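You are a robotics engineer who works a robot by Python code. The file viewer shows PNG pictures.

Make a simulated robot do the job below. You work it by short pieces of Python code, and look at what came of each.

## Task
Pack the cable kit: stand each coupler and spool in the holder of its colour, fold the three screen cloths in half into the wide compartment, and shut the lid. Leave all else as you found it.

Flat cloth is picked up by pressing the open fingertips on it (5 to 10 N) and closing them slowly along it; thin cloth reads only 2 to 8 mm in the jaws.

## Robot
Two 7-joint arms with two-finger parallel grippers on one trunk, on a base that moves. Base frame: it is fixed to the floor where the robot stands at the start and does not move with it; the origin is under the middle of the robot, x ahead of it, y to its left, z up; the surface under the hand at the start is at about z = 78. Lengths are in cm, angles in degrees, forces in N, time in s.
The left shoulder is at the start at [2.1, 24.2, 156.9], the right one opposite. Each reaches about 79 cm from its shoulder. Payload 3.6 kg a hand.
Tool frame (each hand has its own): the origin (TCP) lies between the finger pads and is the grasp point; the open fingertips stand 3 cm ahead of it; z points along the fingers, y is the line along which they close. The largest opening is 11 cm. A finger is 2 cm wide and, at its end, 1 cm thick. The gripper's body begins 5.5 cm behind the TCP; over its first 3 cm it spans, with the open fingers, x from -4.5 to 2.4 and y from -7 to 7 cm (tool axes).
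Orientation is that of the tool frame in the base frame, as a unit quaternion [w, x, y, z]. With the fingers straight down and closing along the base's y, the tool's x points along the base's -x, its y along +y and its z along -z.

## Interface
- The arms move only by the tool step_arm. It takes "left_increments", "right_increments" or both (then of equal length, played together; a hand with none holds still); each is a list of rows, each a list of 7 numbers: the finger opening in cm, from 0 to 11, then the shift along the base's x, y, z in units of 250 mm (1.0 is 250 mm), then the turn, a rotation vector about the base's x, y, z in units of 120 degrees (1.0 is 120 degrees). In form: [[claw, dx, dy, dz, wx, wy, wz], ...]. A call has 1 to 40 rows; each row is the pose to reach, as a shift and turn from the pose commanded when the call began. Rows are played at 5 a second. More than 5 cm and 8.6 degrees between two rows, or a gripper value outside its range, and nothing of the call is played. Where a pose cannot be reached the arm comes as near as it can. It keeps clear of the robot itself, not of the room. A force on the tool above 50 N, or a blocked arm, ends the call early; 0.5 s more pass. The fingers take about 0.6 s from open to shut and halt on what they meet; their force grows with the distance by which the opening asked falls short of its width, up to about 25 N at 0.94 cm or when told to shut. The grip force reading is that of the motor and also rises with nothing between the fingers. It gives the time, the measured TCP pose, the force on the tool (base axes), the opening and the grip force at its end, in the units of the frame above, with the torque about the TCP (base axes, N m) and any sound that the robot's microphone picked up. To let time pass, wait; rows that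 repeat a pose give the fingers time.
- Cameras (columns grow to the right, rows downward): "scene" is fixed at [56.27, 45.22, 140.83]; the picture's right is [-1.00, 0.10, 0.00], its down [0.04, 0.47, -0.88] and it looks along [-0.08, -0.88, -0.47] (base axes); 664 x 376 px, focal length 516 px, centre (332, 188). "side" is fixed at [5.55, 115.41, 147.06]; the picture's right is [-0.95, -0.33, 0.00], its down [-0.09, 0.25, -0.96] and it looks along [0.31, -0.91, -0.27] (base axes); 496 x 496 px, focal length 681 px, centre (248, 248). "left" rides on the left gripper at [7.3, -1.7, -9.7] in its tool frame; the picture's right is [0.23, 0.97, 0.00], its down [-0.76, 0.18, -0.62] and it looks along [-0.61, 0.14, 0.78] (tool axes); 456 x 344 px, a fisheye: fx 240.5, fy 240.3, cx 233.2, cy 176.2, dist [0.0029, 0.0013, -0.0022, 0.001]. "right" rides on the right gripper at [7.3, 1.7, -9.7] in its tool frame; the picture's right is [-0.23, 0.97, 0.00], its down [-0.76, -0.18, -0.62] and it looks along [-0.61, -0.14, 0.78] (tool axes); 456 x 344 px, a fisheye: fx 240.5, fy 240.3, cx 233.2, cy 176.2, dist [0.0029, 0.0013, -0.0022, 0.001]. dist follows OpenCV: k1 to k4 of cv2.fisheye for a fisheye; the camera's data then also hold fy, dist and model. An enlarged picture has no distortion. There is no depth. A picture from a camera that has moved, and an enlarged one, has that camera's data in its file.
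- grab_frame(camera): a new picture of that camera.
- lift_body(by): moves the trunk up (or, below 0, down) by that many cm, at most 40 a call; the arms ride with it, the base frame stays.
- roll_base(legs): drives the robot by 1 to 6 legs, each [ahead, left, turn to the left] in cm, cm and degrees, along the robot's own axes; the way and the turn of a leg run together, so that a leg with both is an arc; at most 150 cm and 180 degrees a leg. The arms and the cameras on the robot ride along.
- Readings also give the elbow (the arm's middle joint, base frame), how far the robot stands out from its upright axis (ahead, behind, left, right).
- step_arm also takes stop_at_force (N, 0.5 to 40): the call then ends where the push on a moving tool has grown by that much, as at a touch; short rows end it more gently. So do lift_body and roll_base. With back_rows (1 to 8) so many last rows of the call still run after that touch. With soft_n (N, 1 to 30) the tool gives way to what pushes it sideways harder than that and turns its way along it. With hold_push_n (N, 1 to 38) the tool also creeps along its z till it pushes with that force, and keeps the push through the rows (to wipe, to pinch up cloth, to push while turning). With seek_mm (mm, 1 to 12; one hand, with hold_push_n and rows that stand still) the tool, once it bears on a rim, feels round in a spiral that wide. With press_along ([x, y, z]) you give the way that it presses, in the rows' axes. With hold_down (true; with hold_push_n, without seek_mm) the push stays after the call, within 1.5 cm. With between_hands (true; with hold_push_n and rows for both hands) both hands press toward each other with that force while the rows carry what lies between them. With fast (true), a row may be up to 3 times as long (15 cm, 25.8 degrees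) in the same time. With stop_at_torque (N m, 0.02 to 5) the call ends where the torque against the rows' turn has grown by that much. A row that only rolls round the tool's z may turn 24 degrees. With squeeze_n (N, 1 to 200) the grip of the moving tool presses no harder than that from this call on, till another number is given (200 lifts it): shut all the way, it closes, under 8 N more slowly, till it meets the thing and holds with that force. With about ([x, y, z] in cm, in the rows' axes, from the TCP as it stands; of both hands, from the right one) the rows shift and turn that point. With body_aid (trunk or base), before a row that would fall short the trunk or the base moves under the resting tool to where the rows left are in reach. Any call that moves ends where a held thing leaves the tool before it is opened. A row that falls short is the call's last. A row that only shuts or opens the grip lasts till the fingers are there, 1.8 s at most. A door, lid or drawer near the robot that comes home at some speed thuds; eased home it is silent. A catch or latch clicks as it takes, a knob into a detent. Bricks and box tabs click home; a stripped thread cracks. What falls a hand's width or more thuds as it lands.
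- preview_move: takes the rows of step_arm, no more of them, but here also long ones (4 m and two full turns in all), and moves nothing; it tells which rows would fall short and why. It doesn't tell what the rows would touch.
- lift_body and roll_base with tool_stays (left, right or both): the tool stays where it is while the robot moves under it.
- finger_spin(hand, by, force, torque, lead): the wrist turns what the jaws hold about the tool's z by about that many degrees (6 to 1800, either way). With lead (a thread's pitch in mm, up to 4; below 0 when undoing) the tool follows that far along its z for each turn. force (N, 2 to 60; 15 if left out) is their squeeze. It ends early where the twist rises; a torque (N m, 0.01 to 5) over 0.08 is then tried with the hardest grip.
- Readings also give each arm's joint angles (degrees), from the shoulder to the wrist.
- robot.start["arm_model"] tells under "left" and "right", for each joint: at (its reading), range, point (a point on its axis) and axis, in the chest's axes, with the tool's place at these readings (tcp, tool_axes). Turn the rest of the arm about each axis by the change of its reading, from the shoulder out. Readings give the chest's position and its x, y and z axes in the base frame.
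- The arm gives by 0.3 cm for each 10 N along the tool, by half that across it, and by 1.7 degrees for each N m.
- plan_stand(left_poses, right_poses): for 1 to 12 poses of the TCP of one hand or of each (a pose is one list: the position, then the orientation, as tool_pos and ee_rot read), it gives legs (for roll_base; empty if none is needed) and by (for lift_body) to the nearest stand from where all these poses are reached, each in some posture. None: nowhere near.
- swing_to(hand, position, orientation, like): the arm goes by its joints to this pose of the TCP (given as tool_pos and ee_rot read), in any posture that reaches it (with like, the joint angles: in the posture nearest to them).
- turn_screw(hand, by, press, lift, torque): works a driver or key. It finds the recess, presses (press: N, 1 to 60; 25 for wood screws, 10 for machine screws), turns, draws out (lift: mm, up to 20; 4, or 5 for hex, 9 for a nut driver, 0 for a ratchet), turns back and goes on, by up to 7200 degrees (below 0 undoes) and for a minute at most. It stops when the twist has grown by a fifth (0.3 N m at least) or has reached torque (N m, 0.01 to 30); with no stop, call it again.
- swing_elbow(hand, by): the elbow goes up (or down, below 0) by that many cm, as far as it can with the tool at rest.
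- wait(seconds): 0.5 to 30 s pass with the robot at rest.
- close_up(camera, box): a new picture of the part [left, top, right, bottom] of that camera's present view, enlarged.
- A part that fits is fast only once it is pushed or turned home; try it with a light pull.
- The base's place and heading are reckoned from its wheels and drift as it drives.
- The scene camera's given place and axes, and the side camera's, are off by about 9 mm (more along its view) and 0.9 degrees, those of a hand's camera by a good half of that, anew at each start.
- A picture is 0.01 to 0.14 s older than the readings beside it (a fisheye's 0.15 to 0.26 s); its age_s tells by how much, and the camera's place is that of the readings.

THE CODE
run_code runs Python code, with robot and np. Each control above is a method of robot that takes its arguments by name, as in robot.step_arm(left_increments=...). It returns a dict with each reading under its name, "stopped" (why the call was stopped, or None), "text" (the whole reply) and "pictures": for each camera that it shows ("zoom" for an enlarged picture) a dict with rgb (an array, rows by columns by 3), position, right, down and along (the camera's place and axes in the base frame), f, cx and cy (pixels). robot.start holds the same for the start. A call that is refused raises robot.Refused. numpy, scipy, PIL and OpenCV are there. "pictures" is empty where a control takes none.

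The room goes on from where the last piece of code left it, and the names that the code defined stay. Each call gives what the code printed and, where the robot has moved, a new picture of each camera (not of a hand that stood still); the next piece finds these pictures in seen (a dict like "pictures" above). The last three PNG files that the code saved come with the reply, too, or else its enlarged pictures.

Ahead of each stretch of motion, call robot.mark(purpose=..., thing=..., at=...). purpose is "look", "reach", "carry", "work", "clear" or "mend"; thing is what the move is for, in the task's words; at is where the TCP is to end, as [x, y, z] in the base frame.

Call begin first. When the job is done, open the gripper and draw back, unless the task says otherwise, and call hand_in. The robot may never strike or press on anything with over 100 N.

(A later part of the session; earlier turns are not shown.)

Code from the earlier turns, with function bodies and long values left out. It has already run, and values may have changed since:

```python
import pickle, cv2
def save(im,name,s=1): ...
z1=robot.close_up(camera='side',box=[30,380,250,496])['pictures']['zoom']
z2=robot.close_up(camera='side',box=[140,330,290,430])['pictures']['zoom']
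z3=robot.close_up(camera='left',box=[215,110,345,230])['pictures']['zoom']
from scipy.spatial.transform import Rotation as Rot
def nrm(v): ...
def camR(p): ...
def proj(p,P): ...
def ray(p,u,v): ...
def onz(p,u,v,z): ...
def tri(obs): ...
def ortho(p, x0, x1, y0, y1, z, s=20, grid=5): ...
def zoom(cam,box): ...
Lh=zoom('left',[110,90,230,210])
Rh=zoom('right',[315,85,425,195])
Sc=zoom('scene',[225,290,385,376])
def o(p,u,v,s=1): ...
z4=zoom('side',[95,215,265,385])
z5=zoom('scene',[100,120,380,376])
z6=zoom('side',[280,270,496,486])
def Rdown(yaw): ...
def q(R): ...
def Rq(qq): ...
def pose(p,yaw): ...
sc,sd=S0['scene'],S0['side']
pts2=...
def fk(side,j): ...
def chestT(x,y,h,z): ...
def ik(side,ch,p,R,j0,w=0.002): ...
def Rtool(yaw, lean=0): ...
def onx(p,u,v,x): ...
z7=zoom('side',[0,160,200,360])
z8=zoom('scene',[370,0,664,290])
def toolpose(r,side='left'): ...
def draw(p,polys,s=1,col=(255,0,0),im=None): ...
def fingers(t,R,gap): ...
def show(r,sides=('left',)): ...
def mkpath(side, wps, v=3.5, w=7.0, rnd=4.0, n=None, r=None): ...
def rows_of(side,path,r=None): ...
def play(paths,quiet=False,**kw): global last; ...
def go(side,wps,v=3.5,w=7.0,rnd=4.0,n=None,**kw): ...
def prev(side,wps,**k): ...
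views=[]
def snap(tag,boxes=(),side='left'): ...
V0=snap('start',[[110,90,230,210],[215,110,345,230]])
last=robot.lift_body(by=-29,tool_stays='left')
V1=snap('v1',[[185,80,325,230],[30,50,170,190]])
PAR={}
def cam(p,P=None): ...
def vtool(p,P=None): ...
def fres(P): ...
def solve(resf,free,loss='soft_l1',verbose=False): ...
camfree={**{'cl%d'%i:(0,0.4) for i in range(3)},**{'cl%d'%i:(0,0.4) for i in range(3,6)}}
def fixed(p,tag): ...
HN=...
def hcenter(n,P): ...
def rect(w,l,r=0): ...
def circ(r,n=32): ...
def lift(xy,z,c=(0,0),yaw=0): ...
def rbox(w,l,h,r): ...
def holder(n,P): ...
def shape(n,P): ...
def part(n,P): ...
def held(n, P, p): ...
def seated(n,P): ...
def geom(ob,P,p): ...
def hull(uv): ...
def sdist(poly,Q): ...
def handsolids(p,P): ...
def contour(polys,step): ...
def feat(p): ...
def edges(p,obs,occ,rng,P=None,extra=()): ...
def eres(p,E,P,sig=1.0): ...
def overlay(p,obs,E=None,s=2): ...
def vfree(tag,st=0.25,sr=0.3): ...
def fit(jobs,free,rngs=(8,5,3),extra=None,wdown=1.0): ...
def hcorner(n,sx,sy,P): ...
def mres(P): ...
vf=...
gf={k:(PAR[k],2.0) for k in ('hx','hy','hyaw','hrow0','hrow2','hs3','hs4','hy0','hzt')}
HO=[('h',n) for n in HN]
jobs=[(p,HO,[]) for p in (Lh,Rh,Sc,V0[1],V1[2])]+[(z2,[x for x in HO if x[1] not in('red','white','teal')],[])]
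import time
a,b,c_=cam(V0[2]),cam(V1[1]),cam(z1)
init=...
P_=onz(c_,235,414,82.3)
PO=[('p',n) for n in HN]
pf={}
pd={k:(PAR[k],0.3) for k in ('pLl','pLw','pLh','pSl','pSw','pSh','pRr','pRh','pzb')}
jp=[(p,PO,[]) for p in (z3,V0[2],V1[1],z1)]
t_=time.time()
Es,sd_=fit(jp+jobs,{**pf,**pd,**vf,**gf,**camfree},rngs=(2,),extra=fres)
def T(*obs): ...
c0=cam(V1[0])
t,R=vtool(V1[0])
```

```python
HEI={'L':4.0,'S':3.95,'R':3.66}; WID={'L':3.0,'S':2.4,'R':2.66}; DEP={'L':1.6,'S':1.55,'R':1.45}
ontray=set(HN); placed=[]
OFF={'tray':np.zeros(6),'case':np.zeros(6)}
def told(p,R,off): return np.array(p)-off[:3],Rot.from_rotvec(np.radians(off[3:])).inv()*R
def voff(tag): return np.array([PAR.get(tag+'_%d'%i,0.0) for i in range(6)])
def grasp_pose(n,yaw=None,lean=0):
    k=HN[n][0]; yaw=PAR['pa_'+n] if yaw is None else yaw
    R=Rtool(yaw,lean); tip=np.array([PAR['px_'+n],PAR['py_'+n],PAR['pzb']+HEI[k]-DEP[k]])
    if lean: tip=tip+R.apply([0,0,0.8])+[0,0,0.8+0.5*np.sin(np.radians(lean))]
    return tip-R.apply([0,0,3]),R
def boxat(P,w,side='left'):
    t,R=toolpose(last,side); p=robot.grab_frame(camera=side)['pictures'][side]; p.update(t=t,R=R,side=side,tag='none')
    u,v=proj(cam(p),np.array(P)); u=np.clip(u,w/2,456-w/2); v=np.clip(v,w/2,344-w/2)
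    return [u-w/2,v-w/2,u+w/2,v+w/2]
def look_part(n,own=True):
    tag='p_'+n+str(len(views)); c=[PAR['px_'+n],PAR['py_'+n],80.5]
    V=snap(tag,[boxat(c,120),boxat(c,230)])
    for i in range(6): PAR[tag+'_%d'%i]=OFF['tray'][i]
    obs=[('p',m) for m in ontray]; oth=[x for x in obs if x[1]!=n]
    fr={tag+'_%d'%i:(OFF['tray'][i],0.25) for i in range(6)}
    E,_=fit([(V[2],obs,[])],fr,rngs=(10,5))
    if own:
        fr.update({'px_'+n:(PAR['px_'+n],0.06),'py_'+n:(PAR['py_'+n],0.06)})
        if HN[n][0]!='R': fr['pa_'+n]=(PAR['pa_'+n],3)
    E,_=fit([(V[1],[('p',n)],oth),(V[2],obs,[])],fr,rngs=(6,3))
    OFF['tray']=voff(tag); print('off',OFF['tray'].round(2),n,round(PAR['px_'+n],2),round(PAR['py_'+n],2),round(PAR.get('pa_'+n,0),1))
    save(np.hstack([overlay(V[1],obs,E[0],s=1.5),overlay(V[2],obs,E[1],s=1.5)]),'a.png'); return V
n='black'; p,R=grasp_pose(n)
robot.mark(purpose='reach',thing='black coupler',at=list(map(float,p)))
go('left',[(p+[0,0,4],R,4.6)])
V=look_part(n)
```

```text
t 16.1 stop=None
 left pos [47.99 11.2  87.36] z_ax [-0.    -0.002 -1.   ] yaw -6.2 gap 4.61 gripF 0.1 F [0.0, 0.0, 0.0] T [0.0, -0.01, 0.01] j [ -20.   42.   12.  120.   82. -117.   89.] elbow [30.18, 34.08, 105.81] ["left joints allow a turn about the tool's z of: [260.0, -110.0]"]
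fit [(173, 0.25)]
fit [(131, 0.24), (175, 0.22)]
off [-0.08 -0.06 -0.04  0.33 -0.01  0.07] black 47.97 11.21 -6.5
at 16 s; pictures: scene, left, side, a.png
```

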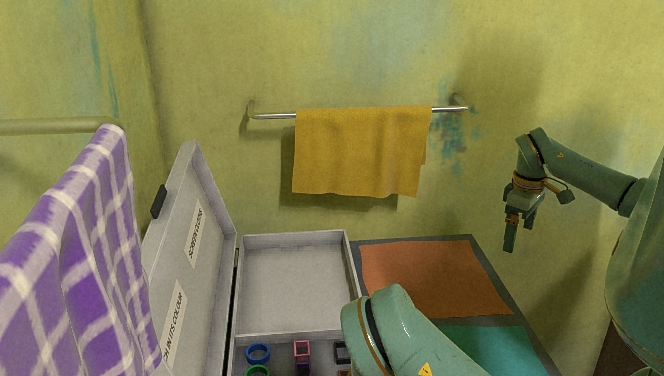

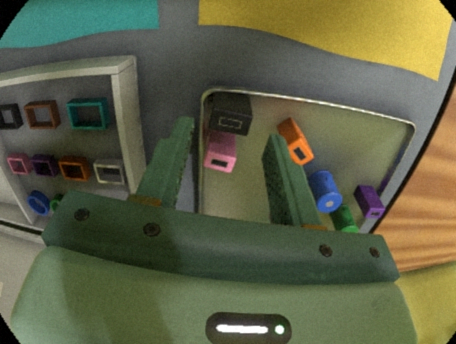

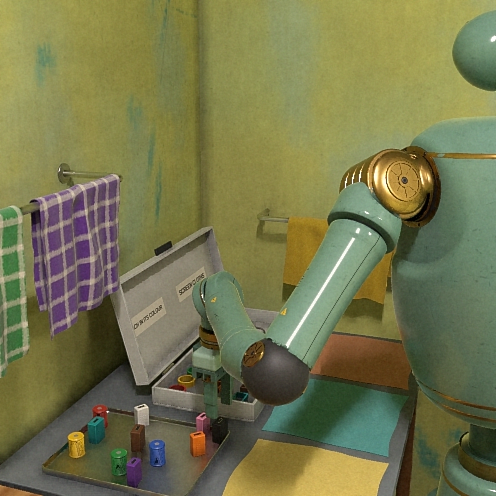

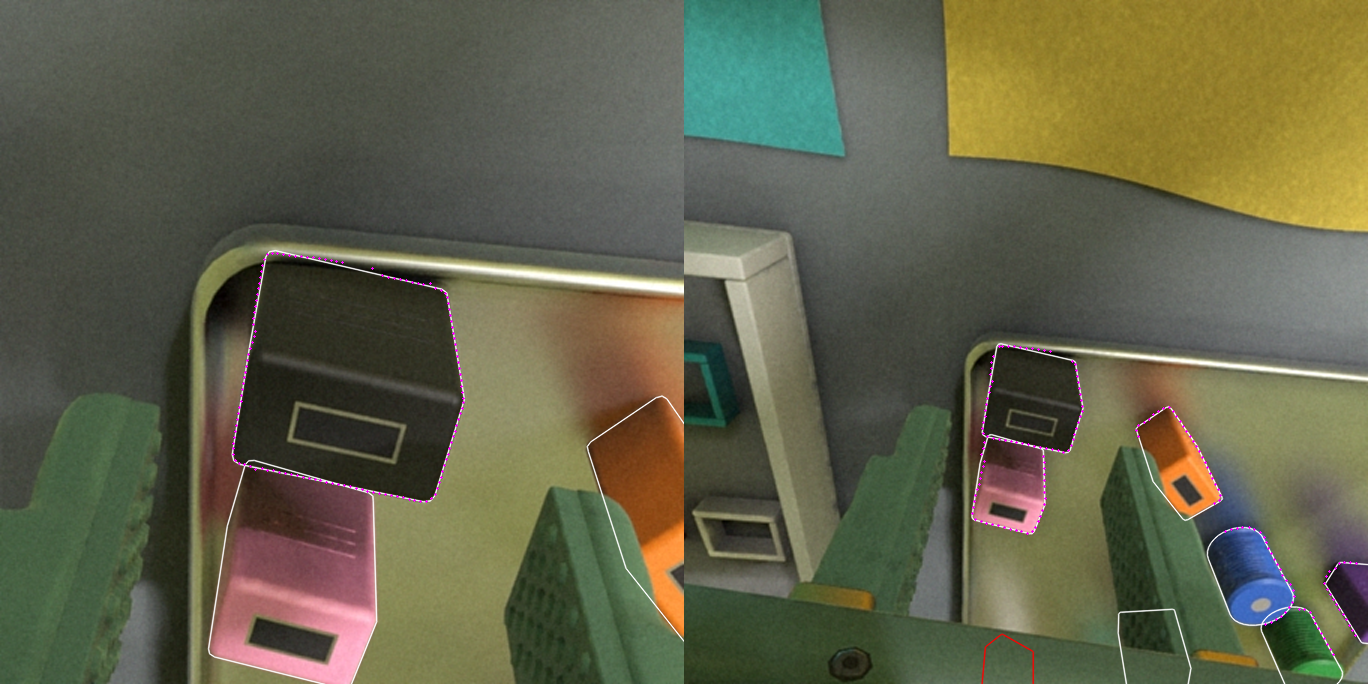

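```python
def grab(n,yaw=None,lean=0,sq=12):
    p,R=grasp_pose(n,yaw,lean); p,R=told(p,R,OFF['tray'])
    path=mkpath('left',[(p,R,None)],v=2.0)
    r=play({'left':path},quiet=True)
    assert not r['stopped'] and np.linalg.norm(r['left_force'])<4,(r['stopped'],r['left_force'])
    t,R=toolpose(last)
    r=play({'left':[(t,R,0.0)]},squeeze_n=sq)
    # expected pose of the part in the tool frame
    tw=t+OFF['tray'][:3]; Rw=Rot.from_rotvec(np.radians(OFF['tray'][3:]))*R
    g=Rw.inv().apply(np.array([PAR['px_'+n],PAR['py_'+n],PAR['pzb']])-tw)
    PAR.update(gx=g[0],gy=0.0,gz=g[2],ga=0.0,gb=float(np.degrees(np.arctan2(*(Rw.inv().apply([0,0,-1])[[0,2]])))),gc=0.0)
    ontray.discard(n); print('expected',g.round(2),'gb',round(PAR['gb'],1))
def look_held(n):
    tag='g_'+n+str(len(views)); t,R=toolpose(last); c=t+R.apply([0.4,0,3.7])
    V=snap(tag,[boxat(c,110)])
    k=HN[n][0]
    fr={'gx':(PAR['gx'],0.2),'gy':(0,0.1),'gz':(PAR['gz'],0.15),'gb':(PAR['gb'],1.0),'gc':(0,0.7)}
    if k!='R': fr['ga']=(0,3)
    E,sd_=fit([(V[1],[('g',n)],[])],fr,rngs=(8,4))
    print({k:(round(PAR[k],2),round(float(sd_[k]),2)) for k in fr}); save(overlay(V[1],[('g',n)],E[0]),'b.png'); return V
grab('black'); Vg=look_held('black')
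```

```text
t 18.9 stop=None
 left pos [48.   11.28 83.53] z_ax [-0.001 -0.01  -1.   ] yaw -6.7 gap 2.93 gripF 12.5 F [-0.3, 0.2, 1.0] T [0.01, 0.01, -0.01] j [ -19.   37.   10.  114.   74. -111.   80.] elbow [28.48, 32.8, 104.19] ["left joints allow a turn about the tool's z of: [260.0, -120.0]"]
expected [-0.02 -0.06  5.36] gb -0.0
fit [(100, 0.43)]
{'gx': (0.09, 0.02), 'gy': (0.03, 0.01), 'gz': (5.34, 0.04), 'gb': (-0.08, 0.28), 'gc': (-0.0, 0.43), 'ga': (0.55, 0.34)}
at 19 s; pictures: scene, left, side, b.png
```

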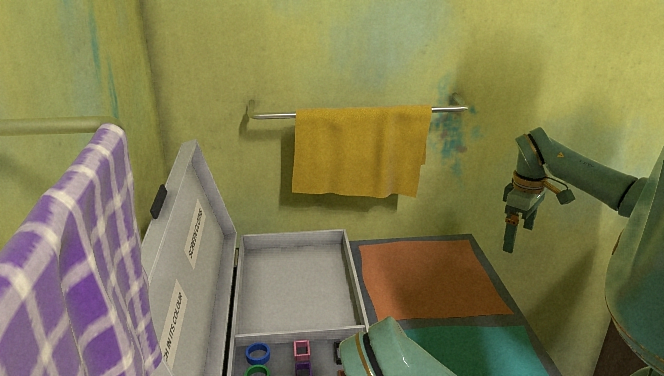

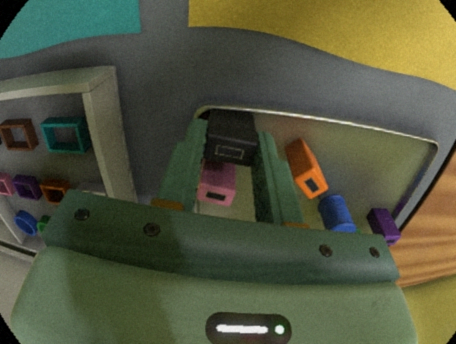

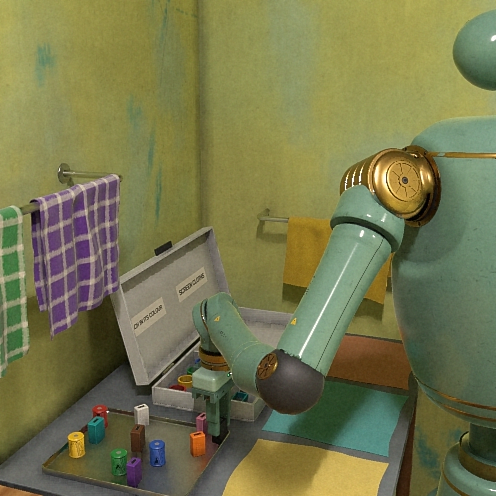

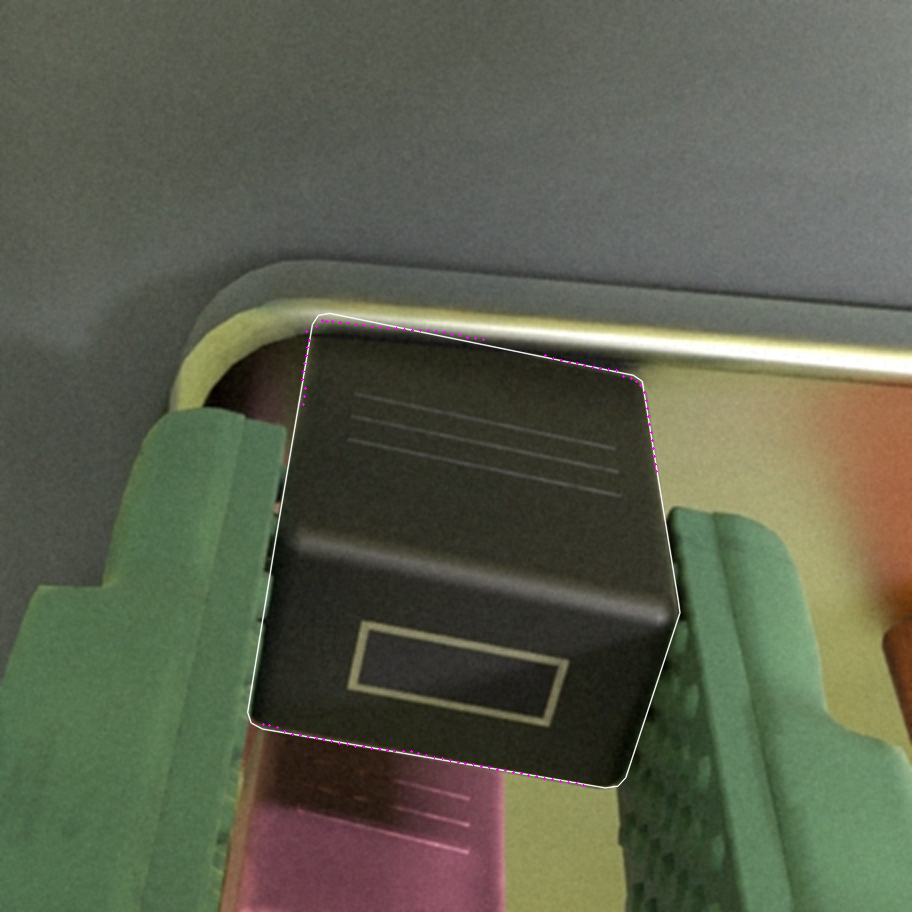

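```python
def Rlocal(P=PAR): return Rot.from_euler('y',P['gb'],degrees=True)*Rot.from_euler('x',P['gc'],degrees=True)*Rot.from_quat([0,1,0,0])*Rot.from_euler('z',P['ga'],degrees=True)
def place_pose(n,dz,yaw=None):
    c=hcenter(n,PAR); R=Rot.from_euler('z',PAR['hyaw'] if yaw is None else yaw,degrees=True)*Rlocal().inv()
    return np.r_[c,PAR['hzt']+dz]-R.apply([PAR['gx'],PAR['gy'],PAR['gz']]),R
def carry(n,yaw=None,zb=85.0,via=(),back=(0,0)):
    p,R=told(*place_pose(n,0.9,yaw),OFF['case']); t,R_=toolpose(last)
    robot.mark(purpose='carry',thing=n+(' spool' if HN[n][0]=='R' else ' coupler'),at=list(map(float,p-[0,0,2.1])))
    up=zb-PAR['pzb']
    wps=[(t+[back[0],back[1],up],R_,None)]+list(via)+[(p+[0,0,zb-PAR['hzt']-0.9],R,None),(p,R,None)]
    go('left',wps,v=3.3,rnd=3.0)
def look_place(n,yaw=None):
    tag='h_'+n+str(len(views)); t,R=toolpose(last); c=t+R.apply([PAR['gx'],0,PAR['gz']-1.0])
    V=snap(tag,[boxat(c,110),boxat(c,250)])
    for i in range(6): PAR[tag+'_%d'%i]=OFF['case'][i]
    occ=[('s',m) for m in placed]; G=[('g',n)]; k=HN[n][0]
    fr={tag+'_%d'%i:(OFF['case'][i],0.3) for i in range(6)}
    fg={'gx':(PAR['gx'],0.15),'gy':(0,0.1),'gz':(PAR['gz'],0.1),'gb':(PAR['gb'],1.0),'gc':(0,0.7)}
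    if k!='R': fg['ga']=(0,3)
    if k=='R': PAR['ga']=0.0
    fit([(V[2],HO,occ+G)],fr,rngs=(8,4))
    E,sd_=fit([(V[1],HO+G,occ),(V[2],HO+G,occ)],{**fr,**fg},rngs=(6,3,2))
    OFF['case']=voff(tag); print('off',OFF['case'].round(2),{k:round(PAR[k],2) for k in fg})
    p,R2=told(*place_pose(n,0.9,yaw),OFF['case']); print('correction',(p-t).round(2),np.degrees((R2*R.inv()).as_rotvec()).round(1))
    save(np.hstack([overlay(V[1],HO+G,E[0],s=1.5),overlay(V[2],HO+G,E[1],s=1.5)]),'a.png'); return V
PAR.update(gx=0.03)
carry('black'); V=look_place('black')
```

```text
t 22.1 stop=None
 left pos [ 49.07 -13.06  86.59] z_ax [ 0.     0.002 -1.   ] yaw -0.3 gap 2.93 gripF 11.7 F [0.0, 0.2, -0.2] T [-0.01, 0.0, 0.01] j [  26.   25.  -27.   94.   78. -128.  116.] elbow [38.09, 13.39, 101.89] ["left joints allow a turn about the tool's z of: [290.0, -80.0]"]
fit [(302, 0.31)]
fit [(398, 0.27), (337, 0.28)]
off [ 0.02 -0.16 -0.08  0.03  0.07  0.09] {'gx': 0.13, 'gy': -0.0, 'gz': 5.19, 'gb': -1.39, 'gc': 0.19, 'ga': -0.66}
correction [ 0.14  0.2  -0.05] [0.  1.3 1.4]
at 22 s; pictures: scene, left, side, a.png
```

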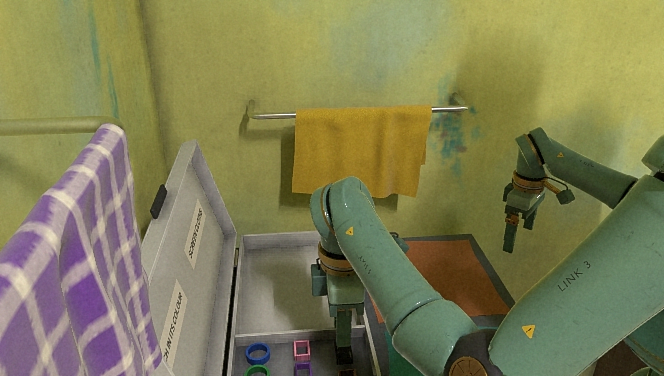

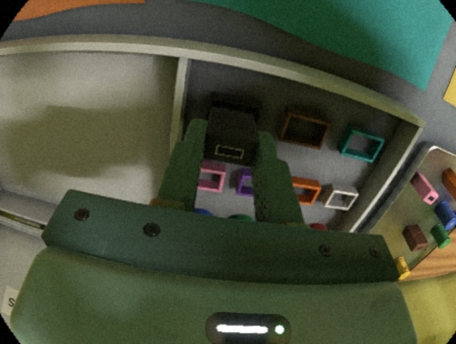

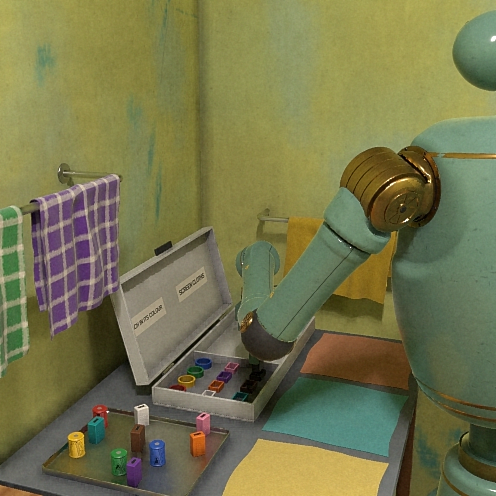

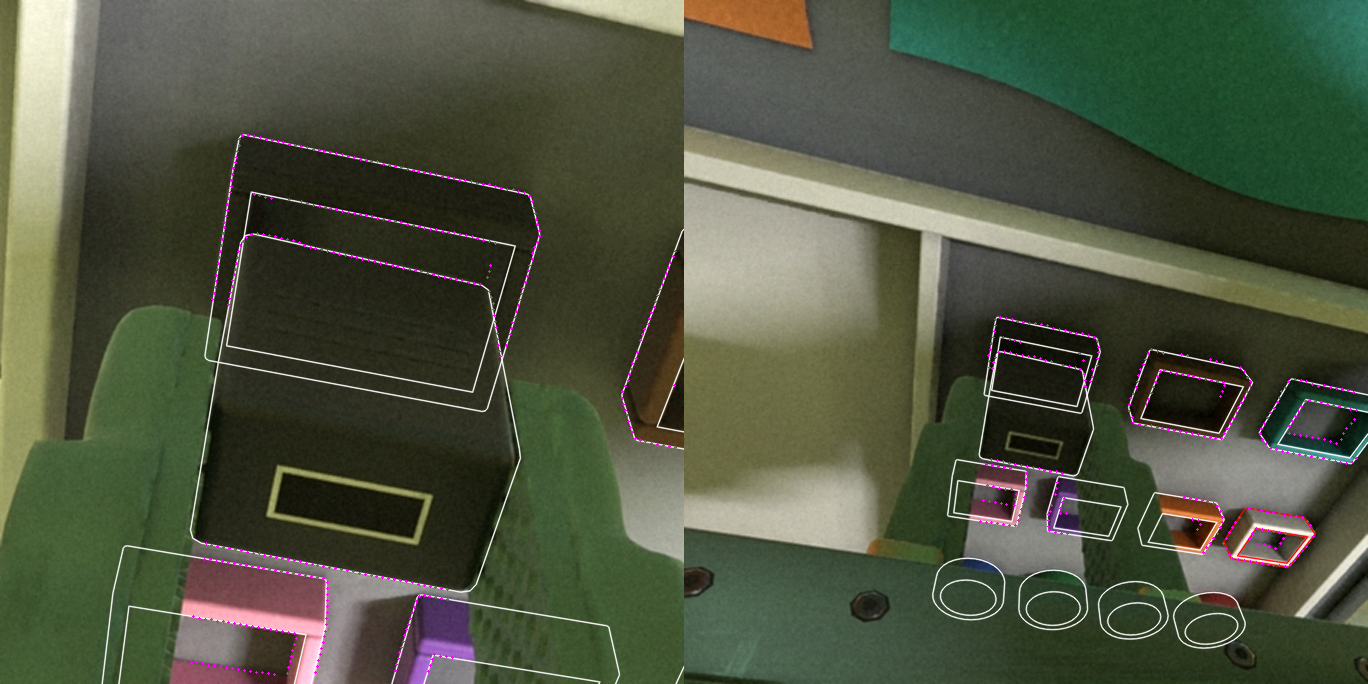

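```python
_held=held
def geom(ob,P,p):
    k,n=ob
    return holder(n,P) if k=='h' else part(n,P) if k=='p' else seated(n,P) if k=='s' else _held(n,P,p.get('hv',p))
_hs=handsolids
def handsolids(p,P): return _hs(p.get('hv',p),P)
def sidezoom(camn,c,w,hv):
    base=cam(sc if camn=='scene' else sd); u,v=proj(base,np.array(c)); H,W=base['rgb'].shape[:2]; h=w*H/W
    u=np.clip(u,w/2,W-w/2); v=np.clip(v,h/2,H-h/2)
    z=fixed(zoom(camn,[u-w/2,v-h/2,u+w/2,v+h/2]),camn); z['hv']=hv; return z
zs=sidezoom('scene',[50,-13,82],112,V[1]); zd=sidezoom('side',[50,-13,82],84,V[1])
G=[('g','black')]
save(overlay(zs,HO+G),'a.png'); save(overlay(zd,HO+G),'b.png')
```

```text
at 22 s; pictures: a.png, b.png
```

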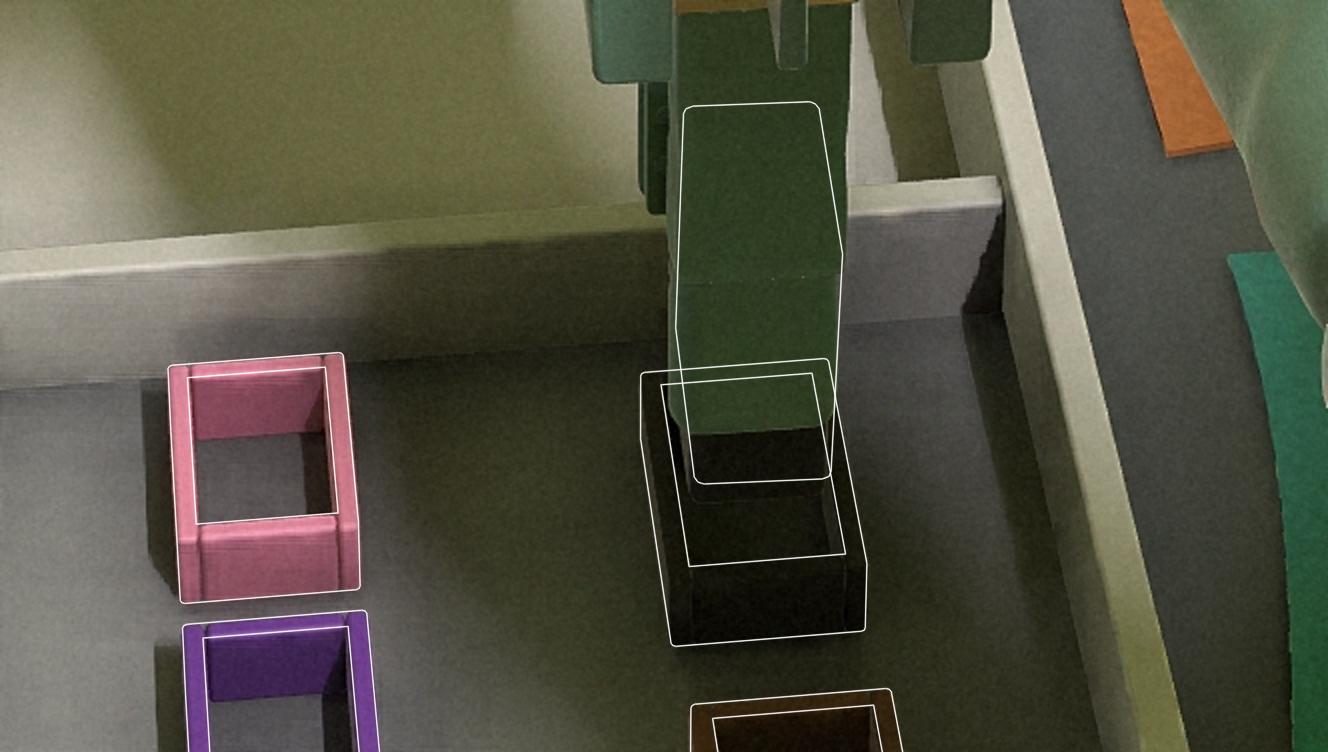

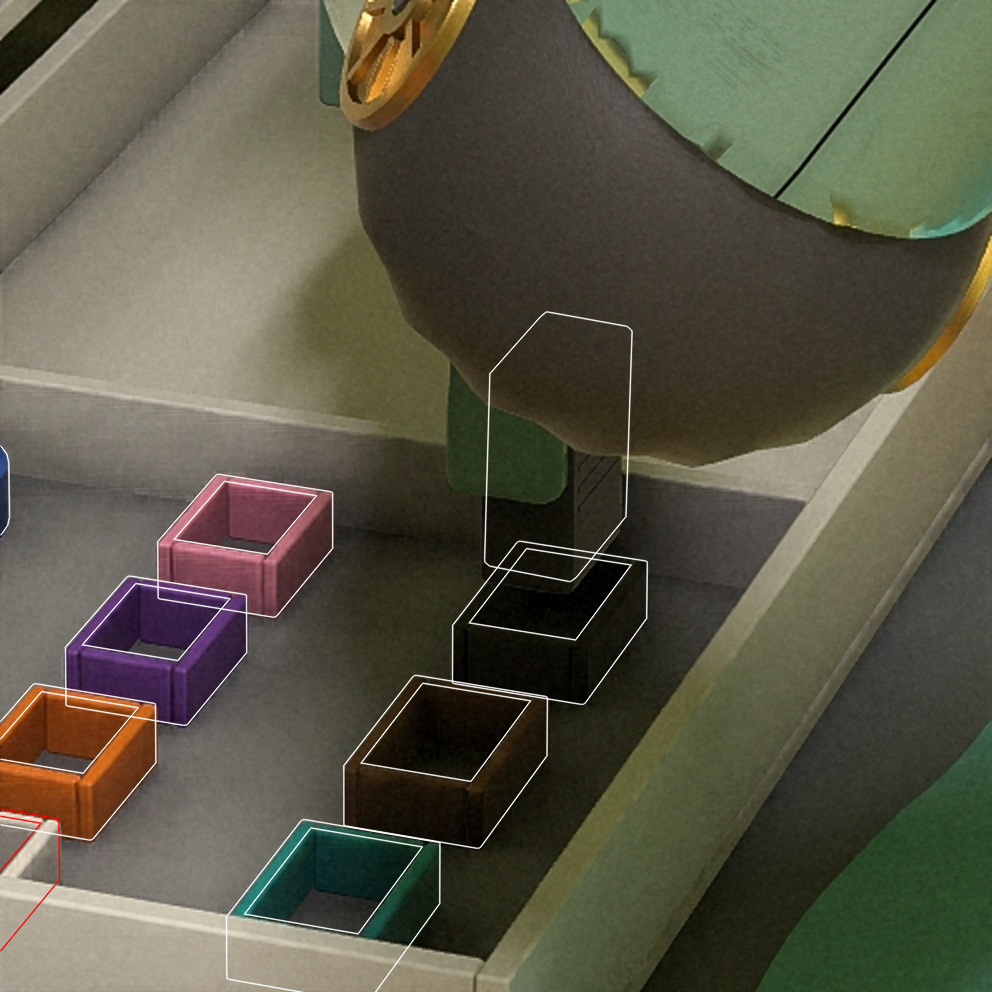

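```python
PAR.update(gz=5.42,gx=0.03,gb=0,pLh=4.15)
fg={'gx':(0,0.15),'gy':(0,0.1),'gz':(5.4,0.1),'gb':(0,0.5),'gc':(0,0.5),'ga':(0,2),'pLh':(4.15,0.1)}
E,sd_=fit([(V[1],G,HO[2:3]),(zs,G,[]),(zd,G,[])],fg,rngs=(4,3))
print({k:round(PAR[k],2) for k in fg})
save(np.hstack([overlay(V[1],G,E[0],s=1.5),cv2.resize(overlay(zs,G,E[1])[:,400:1152],(684,684))]),'a.png')
t,R=toolpose(last); p,R2=told(*place_pose('black',0.9),OFF['case']); print('correction',(p-t).round(2),np.degrees((R2*R.inv()).as_rotvec()).round(1))
```

```text
fit [(97, 0.68), (31, 0.27), (42, 1.04)]
{'gx': 0.04, 'gy': 0.0, 'gz': 5.44, 'gb': -0.75, 'gc': 1.22, 'ga': -0.3, 'pLh': 4.17}
correction [-0.01  0.09  0.19] [1.1 0.7 1.1]
at 22 s; pictures: a.png
```

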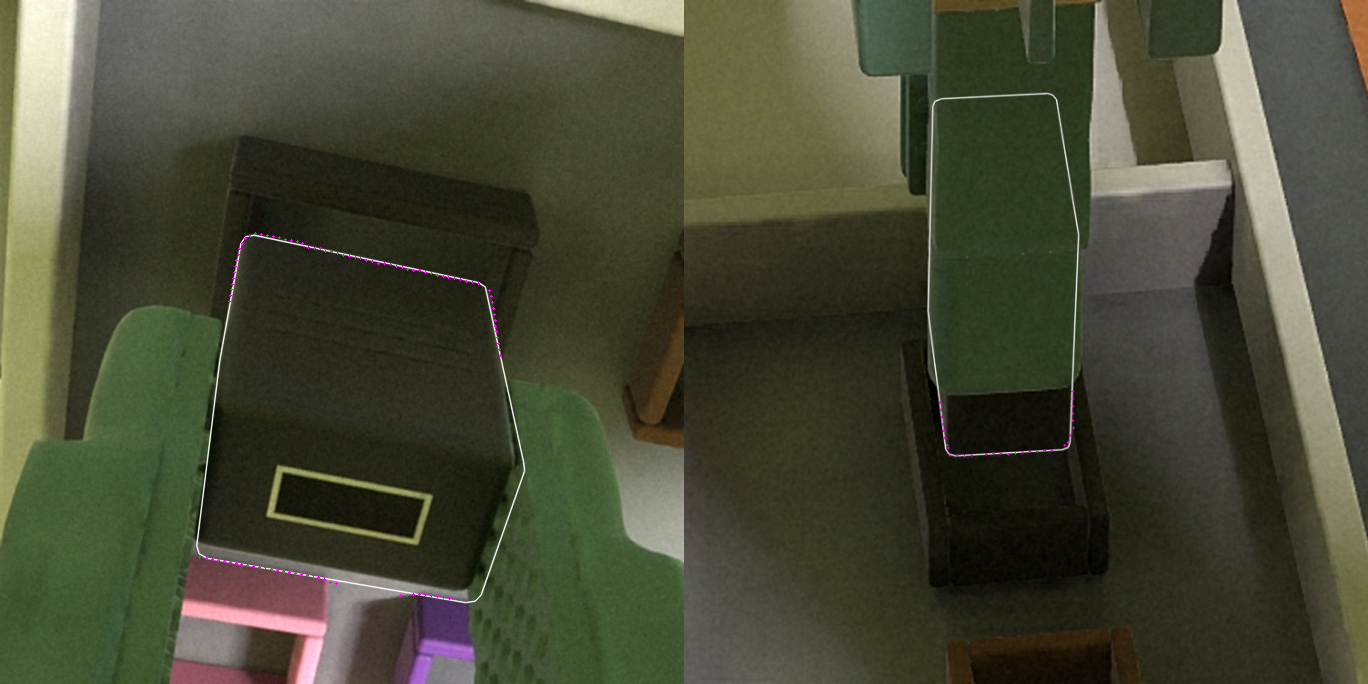

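```python
PAR.update(gz=5.42,gx=0.04,gb=0,gc=0,ga=-0.5,pLh=4.02)
fg={'gx':(0,0.15),'gy':(0,0.1),'gz':(5.4,0.05),'gb':(0,0.3),'gc':(0,0.3),'ga':(0,2),'pLh':(4.0,0.1)}
E,sd_=fit([(V[1],G,HO[2:3]),(zs,G,[])],fg,rngs=(3,2))
print({k:round(PAR[k],2) for k in fg})
def insert(n,yaw=None,F=4):
    p,R=told(*place_pose(n,0.0,yaw),OFF['case']); t,R_=toolpose(last)
    print('correction',(p-t).round(2),np.degrees((R*R_.inv()).as_rotvec()).round(1))
    h=t[2]-p[2]; path=[(p+[0,0,d],R,0.0) for d in (max(h-0.15,0.5),0.5*max(h-0.15,0.5)+0.1,0.05,-0.35,-0.7,-0.95,-1.15,-1.3,-1.42)]
    r=play({'left':path},stop_at_force=F)
    t,_=toolpose(last); depth=p[2]-t[2]; print('depth below rim %.2f'%depth); return depth
d=insert('black')
zs=sidezoom('scene',[50,-13,82],112,V[1]); save(zs,'a.png',1.5)
```

```text
fit [(90, 0.31), (31, 0.32)]
{'gx': 0.03, 'gy': 0.0, 'gz': 5.45, 'gb': 0.0, 'gc': 0.5, 'ga': -0.17, 'pLh': 4.1}
correction [-0.09  0.16 -0.69] [ 0.4 -0.1  0.9]
t 24.4 stop=stopped in row 9 (left hand): the force on the tool changed by as much as was asked; the commanded pose now lies on the row's line, as far along as the tool got
 left pos [ 49.02 -12.94  84.78] z_ax [-0.    0.01 -1.  ] yaw 0.7 gap 2.93 gripF 11.9 F [-0.1, 0.0, 1.7] T [0.0, -0.03, 0.01] j [  26.   24.  -27.   91.   74. -124.  114.] elbow [37.62, 13.42, 101.6] ["left joints allow a turn about the tool's z of: [290.0, -90.0]", "stopped in row 9 (left hand): the force on the tool changed by as much as was asked; the commanded pose now lies on the row's line, as far along as the tool got"]
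depth below rim 1.12
at 24 s; pictures: scene, left, side, a.png
```

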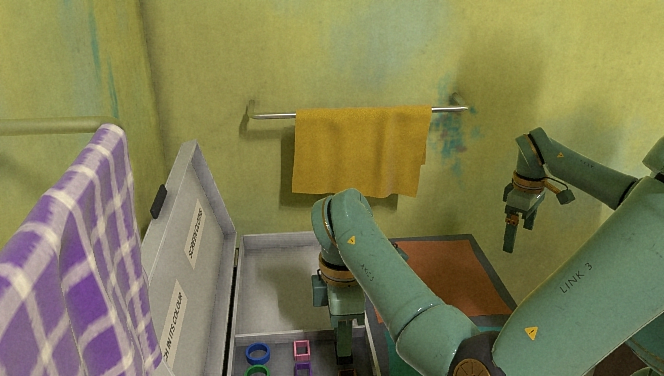

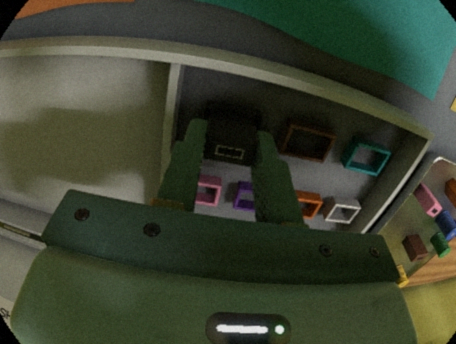

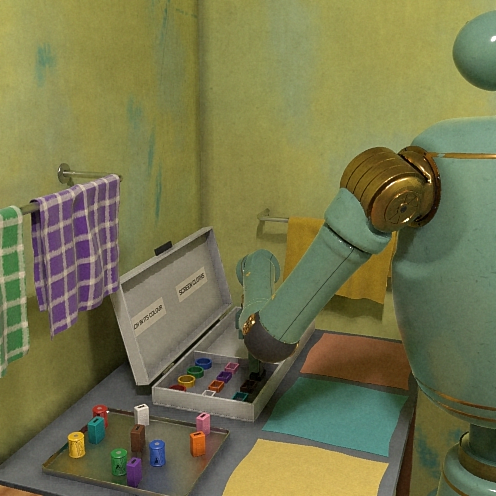

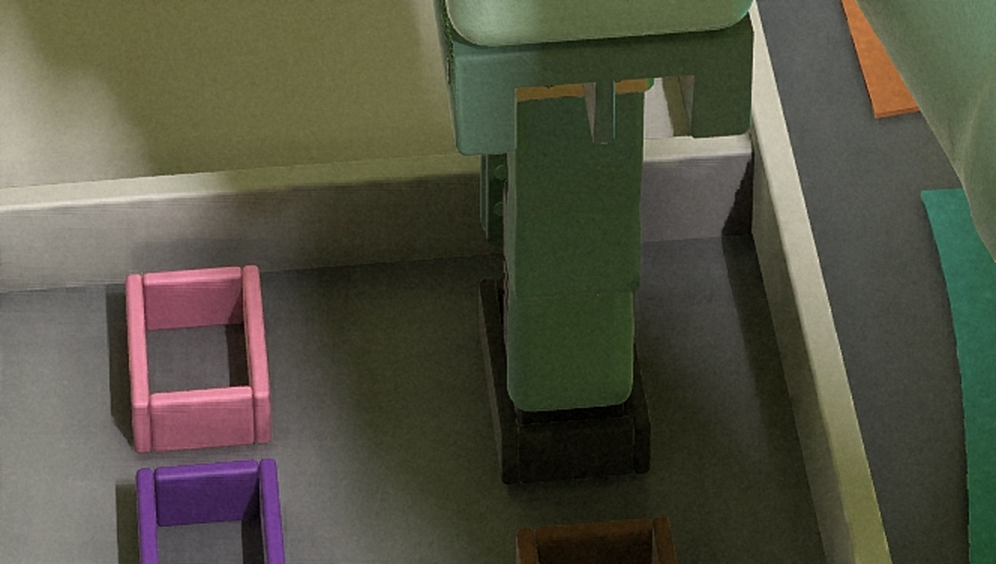

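```python
def nm(n): return n+(' spool' if HN[n][0]=='R' else ' coupler')
def release_reach(n,nxt,yaw=None,lean=0,gap=None,hover=4.0,via=(),backoff=0):
    t,R=toolpose(last); g=last['left_finger_gap']+0.8
    robot.mark(purpose='clear',thing=nm(n),at=list(map(float,t+[0,0,4])))
    play({'left':[(t,R,g)]},quiet=True); placed.append(n)
    if nxt is None: return
    p,Rn=told(*grasp_pose(nxt,yaw,lean),OFF['tray'])
    robot.mark(purpose='reach',thing=nm(nxt),at=list(map(float,p)))
    gap=gap or WID[HN[nxt][0]]+1.7
    ph=p+[0,0,hover*0.5]-Rn.apply([0,0,hover*0.5])
    up=t+[0,0,5.0]-backoff*R.apply([0,0,1])*[1,1,0]
    go('left',[(up,R,g)]+list(via)+[(np.r_[ph[:2],ph[2]+2.2],Rn,gap),(ph,Rn,gap)],v=3.6,rnd=2.5)
def look_place(n,yaw=None,scene=True):
    tag='h_'+n+str(len(views)); t,R=toolpose(last); c=t+R.apply([PAR['gx'],0,PAR['gz']-1.0])
    V=snap(tag,[boxat(c,110),boxat(c,250)])
    for i in range(6): PAR[tag+'_%d'%i]=OFF['case'][i]
    occ=[('s',m) for m in placed]; G=[('g',n)]; k=HN[n][0]
    fr={tag+'_%d'%i:(OFF['case'][i],0.3) for i in range(6)}
    fg={'gx':(PAR['gx'],0.15),'gy':(0,0.1),'gz':(PAR['gz'],0.04),'gb':(PAR['gb'],0.3),'gc':(0,0.3),'p%sh'%k:(PAR['p%sh'%k],0.1)}
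    if k!='R': fg['ga']=(0,3)
    if k=='R': PAR['ga']=0.0
    fit([(V[2],HO,occ+G)],fr,rngs=(8,4))
    E,sd_=fit([(V[1],HO+G,occ),(V[2],HO+G,occ)],{**fr,**fg},rngs=(5,3,2))
    OFF['case']=voff(tag); print('off',OFF['case'].round(2),{k:round(PAR[k],2) for k in fg})
    p,R2=told(*place_pose(n,0.9,yaw),OFF['case']); print('correction',(p-t).round(2),np.degrees((R2*R.inv()).as_rotvec()).round(1))
    save(np.hstack([overlay(V[1],HO+G,E[0],s=1.5),overlay(V[2],HO+G,E[1],s=1.5)]),'a.png')
    zd=sidezoom('side',np.r_[hcenter(n,PAR),81.5],84,V[1]); zs=sidezoom('scene',np.r_[hcenter(n,PAR),81.5],112,V[1])
    save(np.hstack([overlay(zd,[('h',n)]+G,s=1.2),cv2.resize(overlay(zs,[('h',n)]+G)[:,288:1040],(595,595))]),'b.png')
    return V
release_reach('black','pink'); V=look_part('pink')
```

```text
t 27.7 stop=None
 left pos [51.7 10.9 87.5] z_ax [-0.    -0.004 -1.   ] yaw -11.3 gap 4.03 gripF 0.1 F [-0.1, 0.2, -0.1] T [-0.02, -0.01, 0.01] j [ -14.   45.   10.  113.   85. -116.   81.] elbow [32.9, 33.01, 106.29] ["left joints allow a turn about the tool's z of: [250.0, -90.0]"]
fit [(188, 0.19)]
fit [(116, 0.3), (194, 0.21)]
off [0.03 0.04 0.05 0.04 0.01 0.  ] pink 51.6 10.74 -11.8
at 28 s; pictures: scene, left, side, a.png
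```

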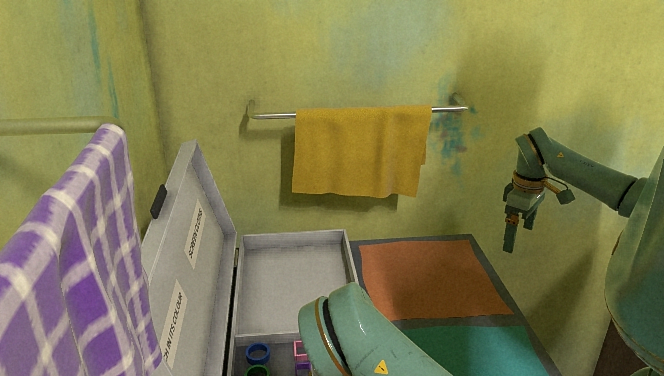

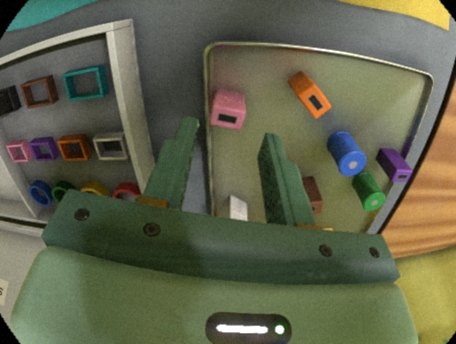

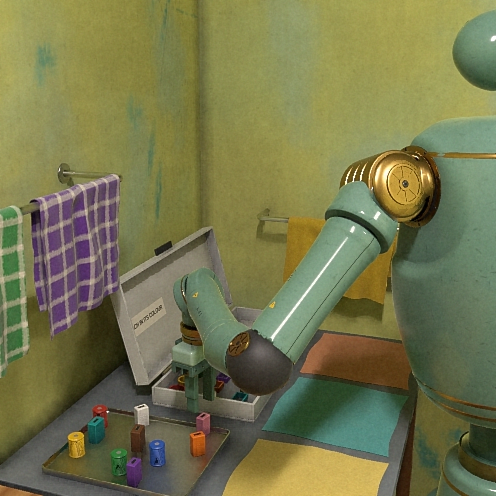

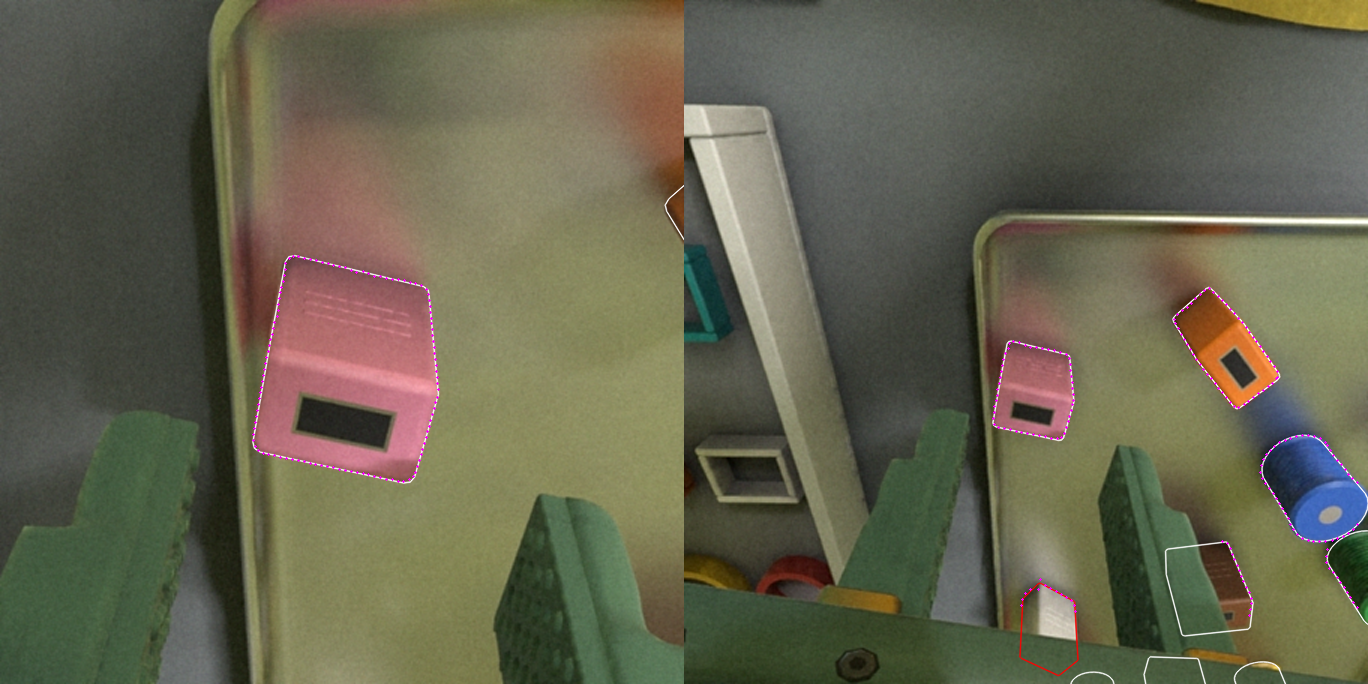

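```python
grab('pink'); carry('pink'); V=look_place('pink')
```

```text
t 30.7 stop=None
 left pos [51.51 10.67 83.38] z_ax [-0.003 -0.006 -1.   ] yaw -11.7 gap 2.33 gripF 11.8 F [-0.5, 0.6, 1.4] T [-0.01, -0.02, 0.0] j [ -13.   40.    7.  107.   76. -110.   74.] elbow [31.5, 31.49, 104.32] ["left joints allow a turn about the tool's z of: [250.0, -140.0]"]
expected [-0.01  0.06  5.42] gb 0.0
t 33.9 stop=None
 left pos [ 55.43 -13.89  86.71] z_ax [ 0.006  0.    -1.   ] yaw 0.1 gap 2.33 gripF 12.0 F [-0.1, -0.3, -0.1] T [0.04, -0.01, 0.01] j [  34.   25.  -25.   80.   74. -122.  104.] elbow [40.49, 10.92, 103.89] ["left joints allow a turn about the tool's z of: [280.0, -110.0]"]
fit [(468, 0.3)]
fit [(354, 0.32), (496, 0.31)]
off [ 0.01 -0.14 -0.12  0.03 -0.18  0.06] {'gx': 0.06, 'gy': 0.03, 'gz': 5.36, 'gb': -0.02, 'gc': 0.34, 'pSh': 4.0, 'ga': 0.11}
correction [ 0.04 -0.1   0.03] [0.3 0.5 0.2]
at 34 s; pictures: scene, left, side, a.png, b.png
```

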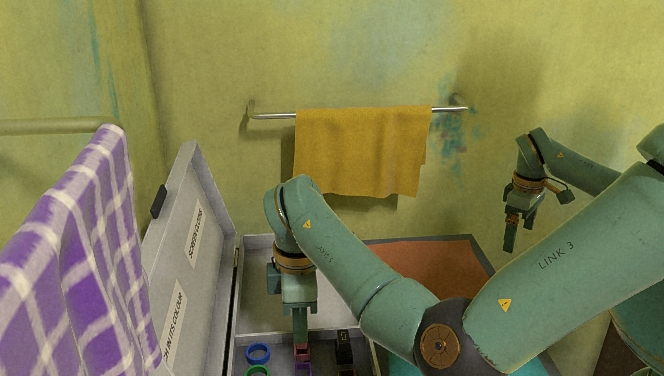

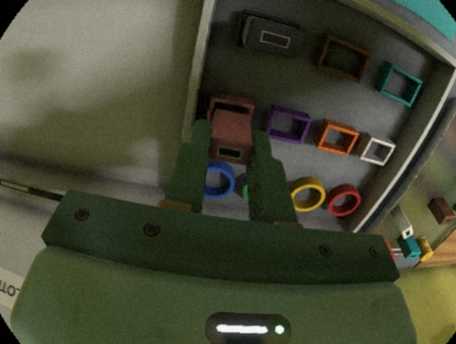

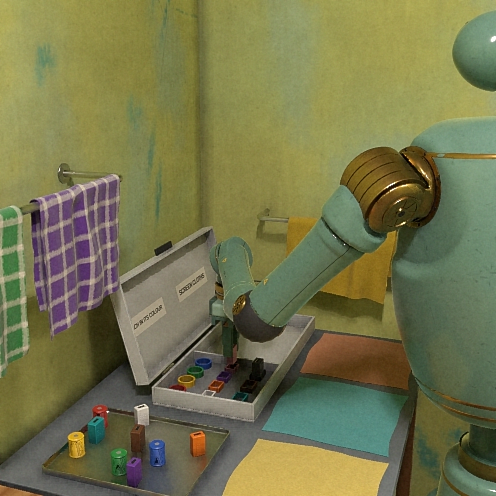

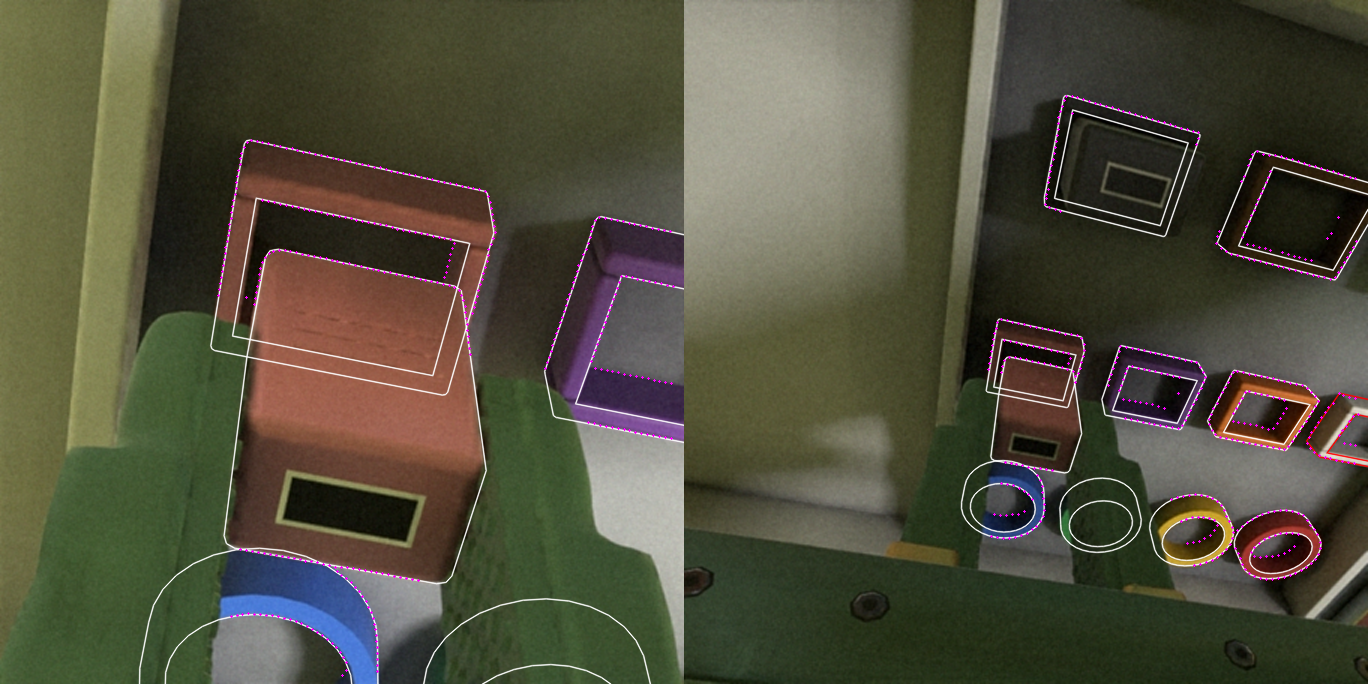

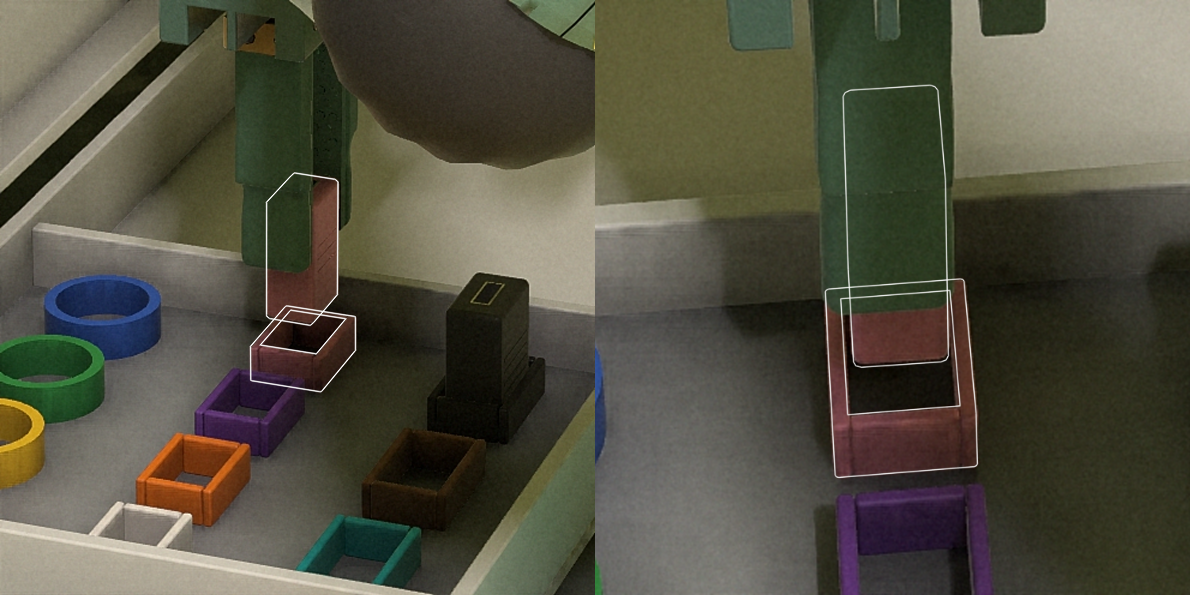

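```python
d=insert('pink')
if d>0.9: release_reach('pink','orange'); V=look_part('orange')
```

```text
correction [ 0.04 -0.1  -0.87] [0.3 0.5 0.2]
t 35.9 stop=None
 left pos [ 55.49 -14.    84.64] z_ax [-0.     0.004 -1.   ] yaw 0.3 gap 2.33 gripF 12.3 F [0.8, 0.3, 3.6] T [0.01, -0.1, 0.02] j [  34.   24.  -26.   76.   71. -117.  101.] elbow [40.11, 10.5, 103.7] ["left joints allow a turn about the tool's z of: [270.0, -110.0]"]
depth below rim 1.20
t 39.5 stop=None
 left pos [49.84 17.01 87.29] z_ax [ 0.001  0.002 -1.   ] yaw -44.3 gap 4.03 gripF 0.0 F [0.1, 0.0, -0.2] T [0.01, 0.02, 0.0] j [ -29.   44.   22.  116.   83. -110.   39.] elbow [28.9, 36.9, 108.21] ["left joints allow a turn about the tool's z of: [210.0, -130.0]"]
fit [(163, 0.32)]
fit [(118, 0.21), (171, 0.31)]
off [-0.05  0.07  0.19  0.31  0.35 -0.16] orange 49.94 16.95 -44.4
at 40 s; pictures: scene, left, side, a.png
```

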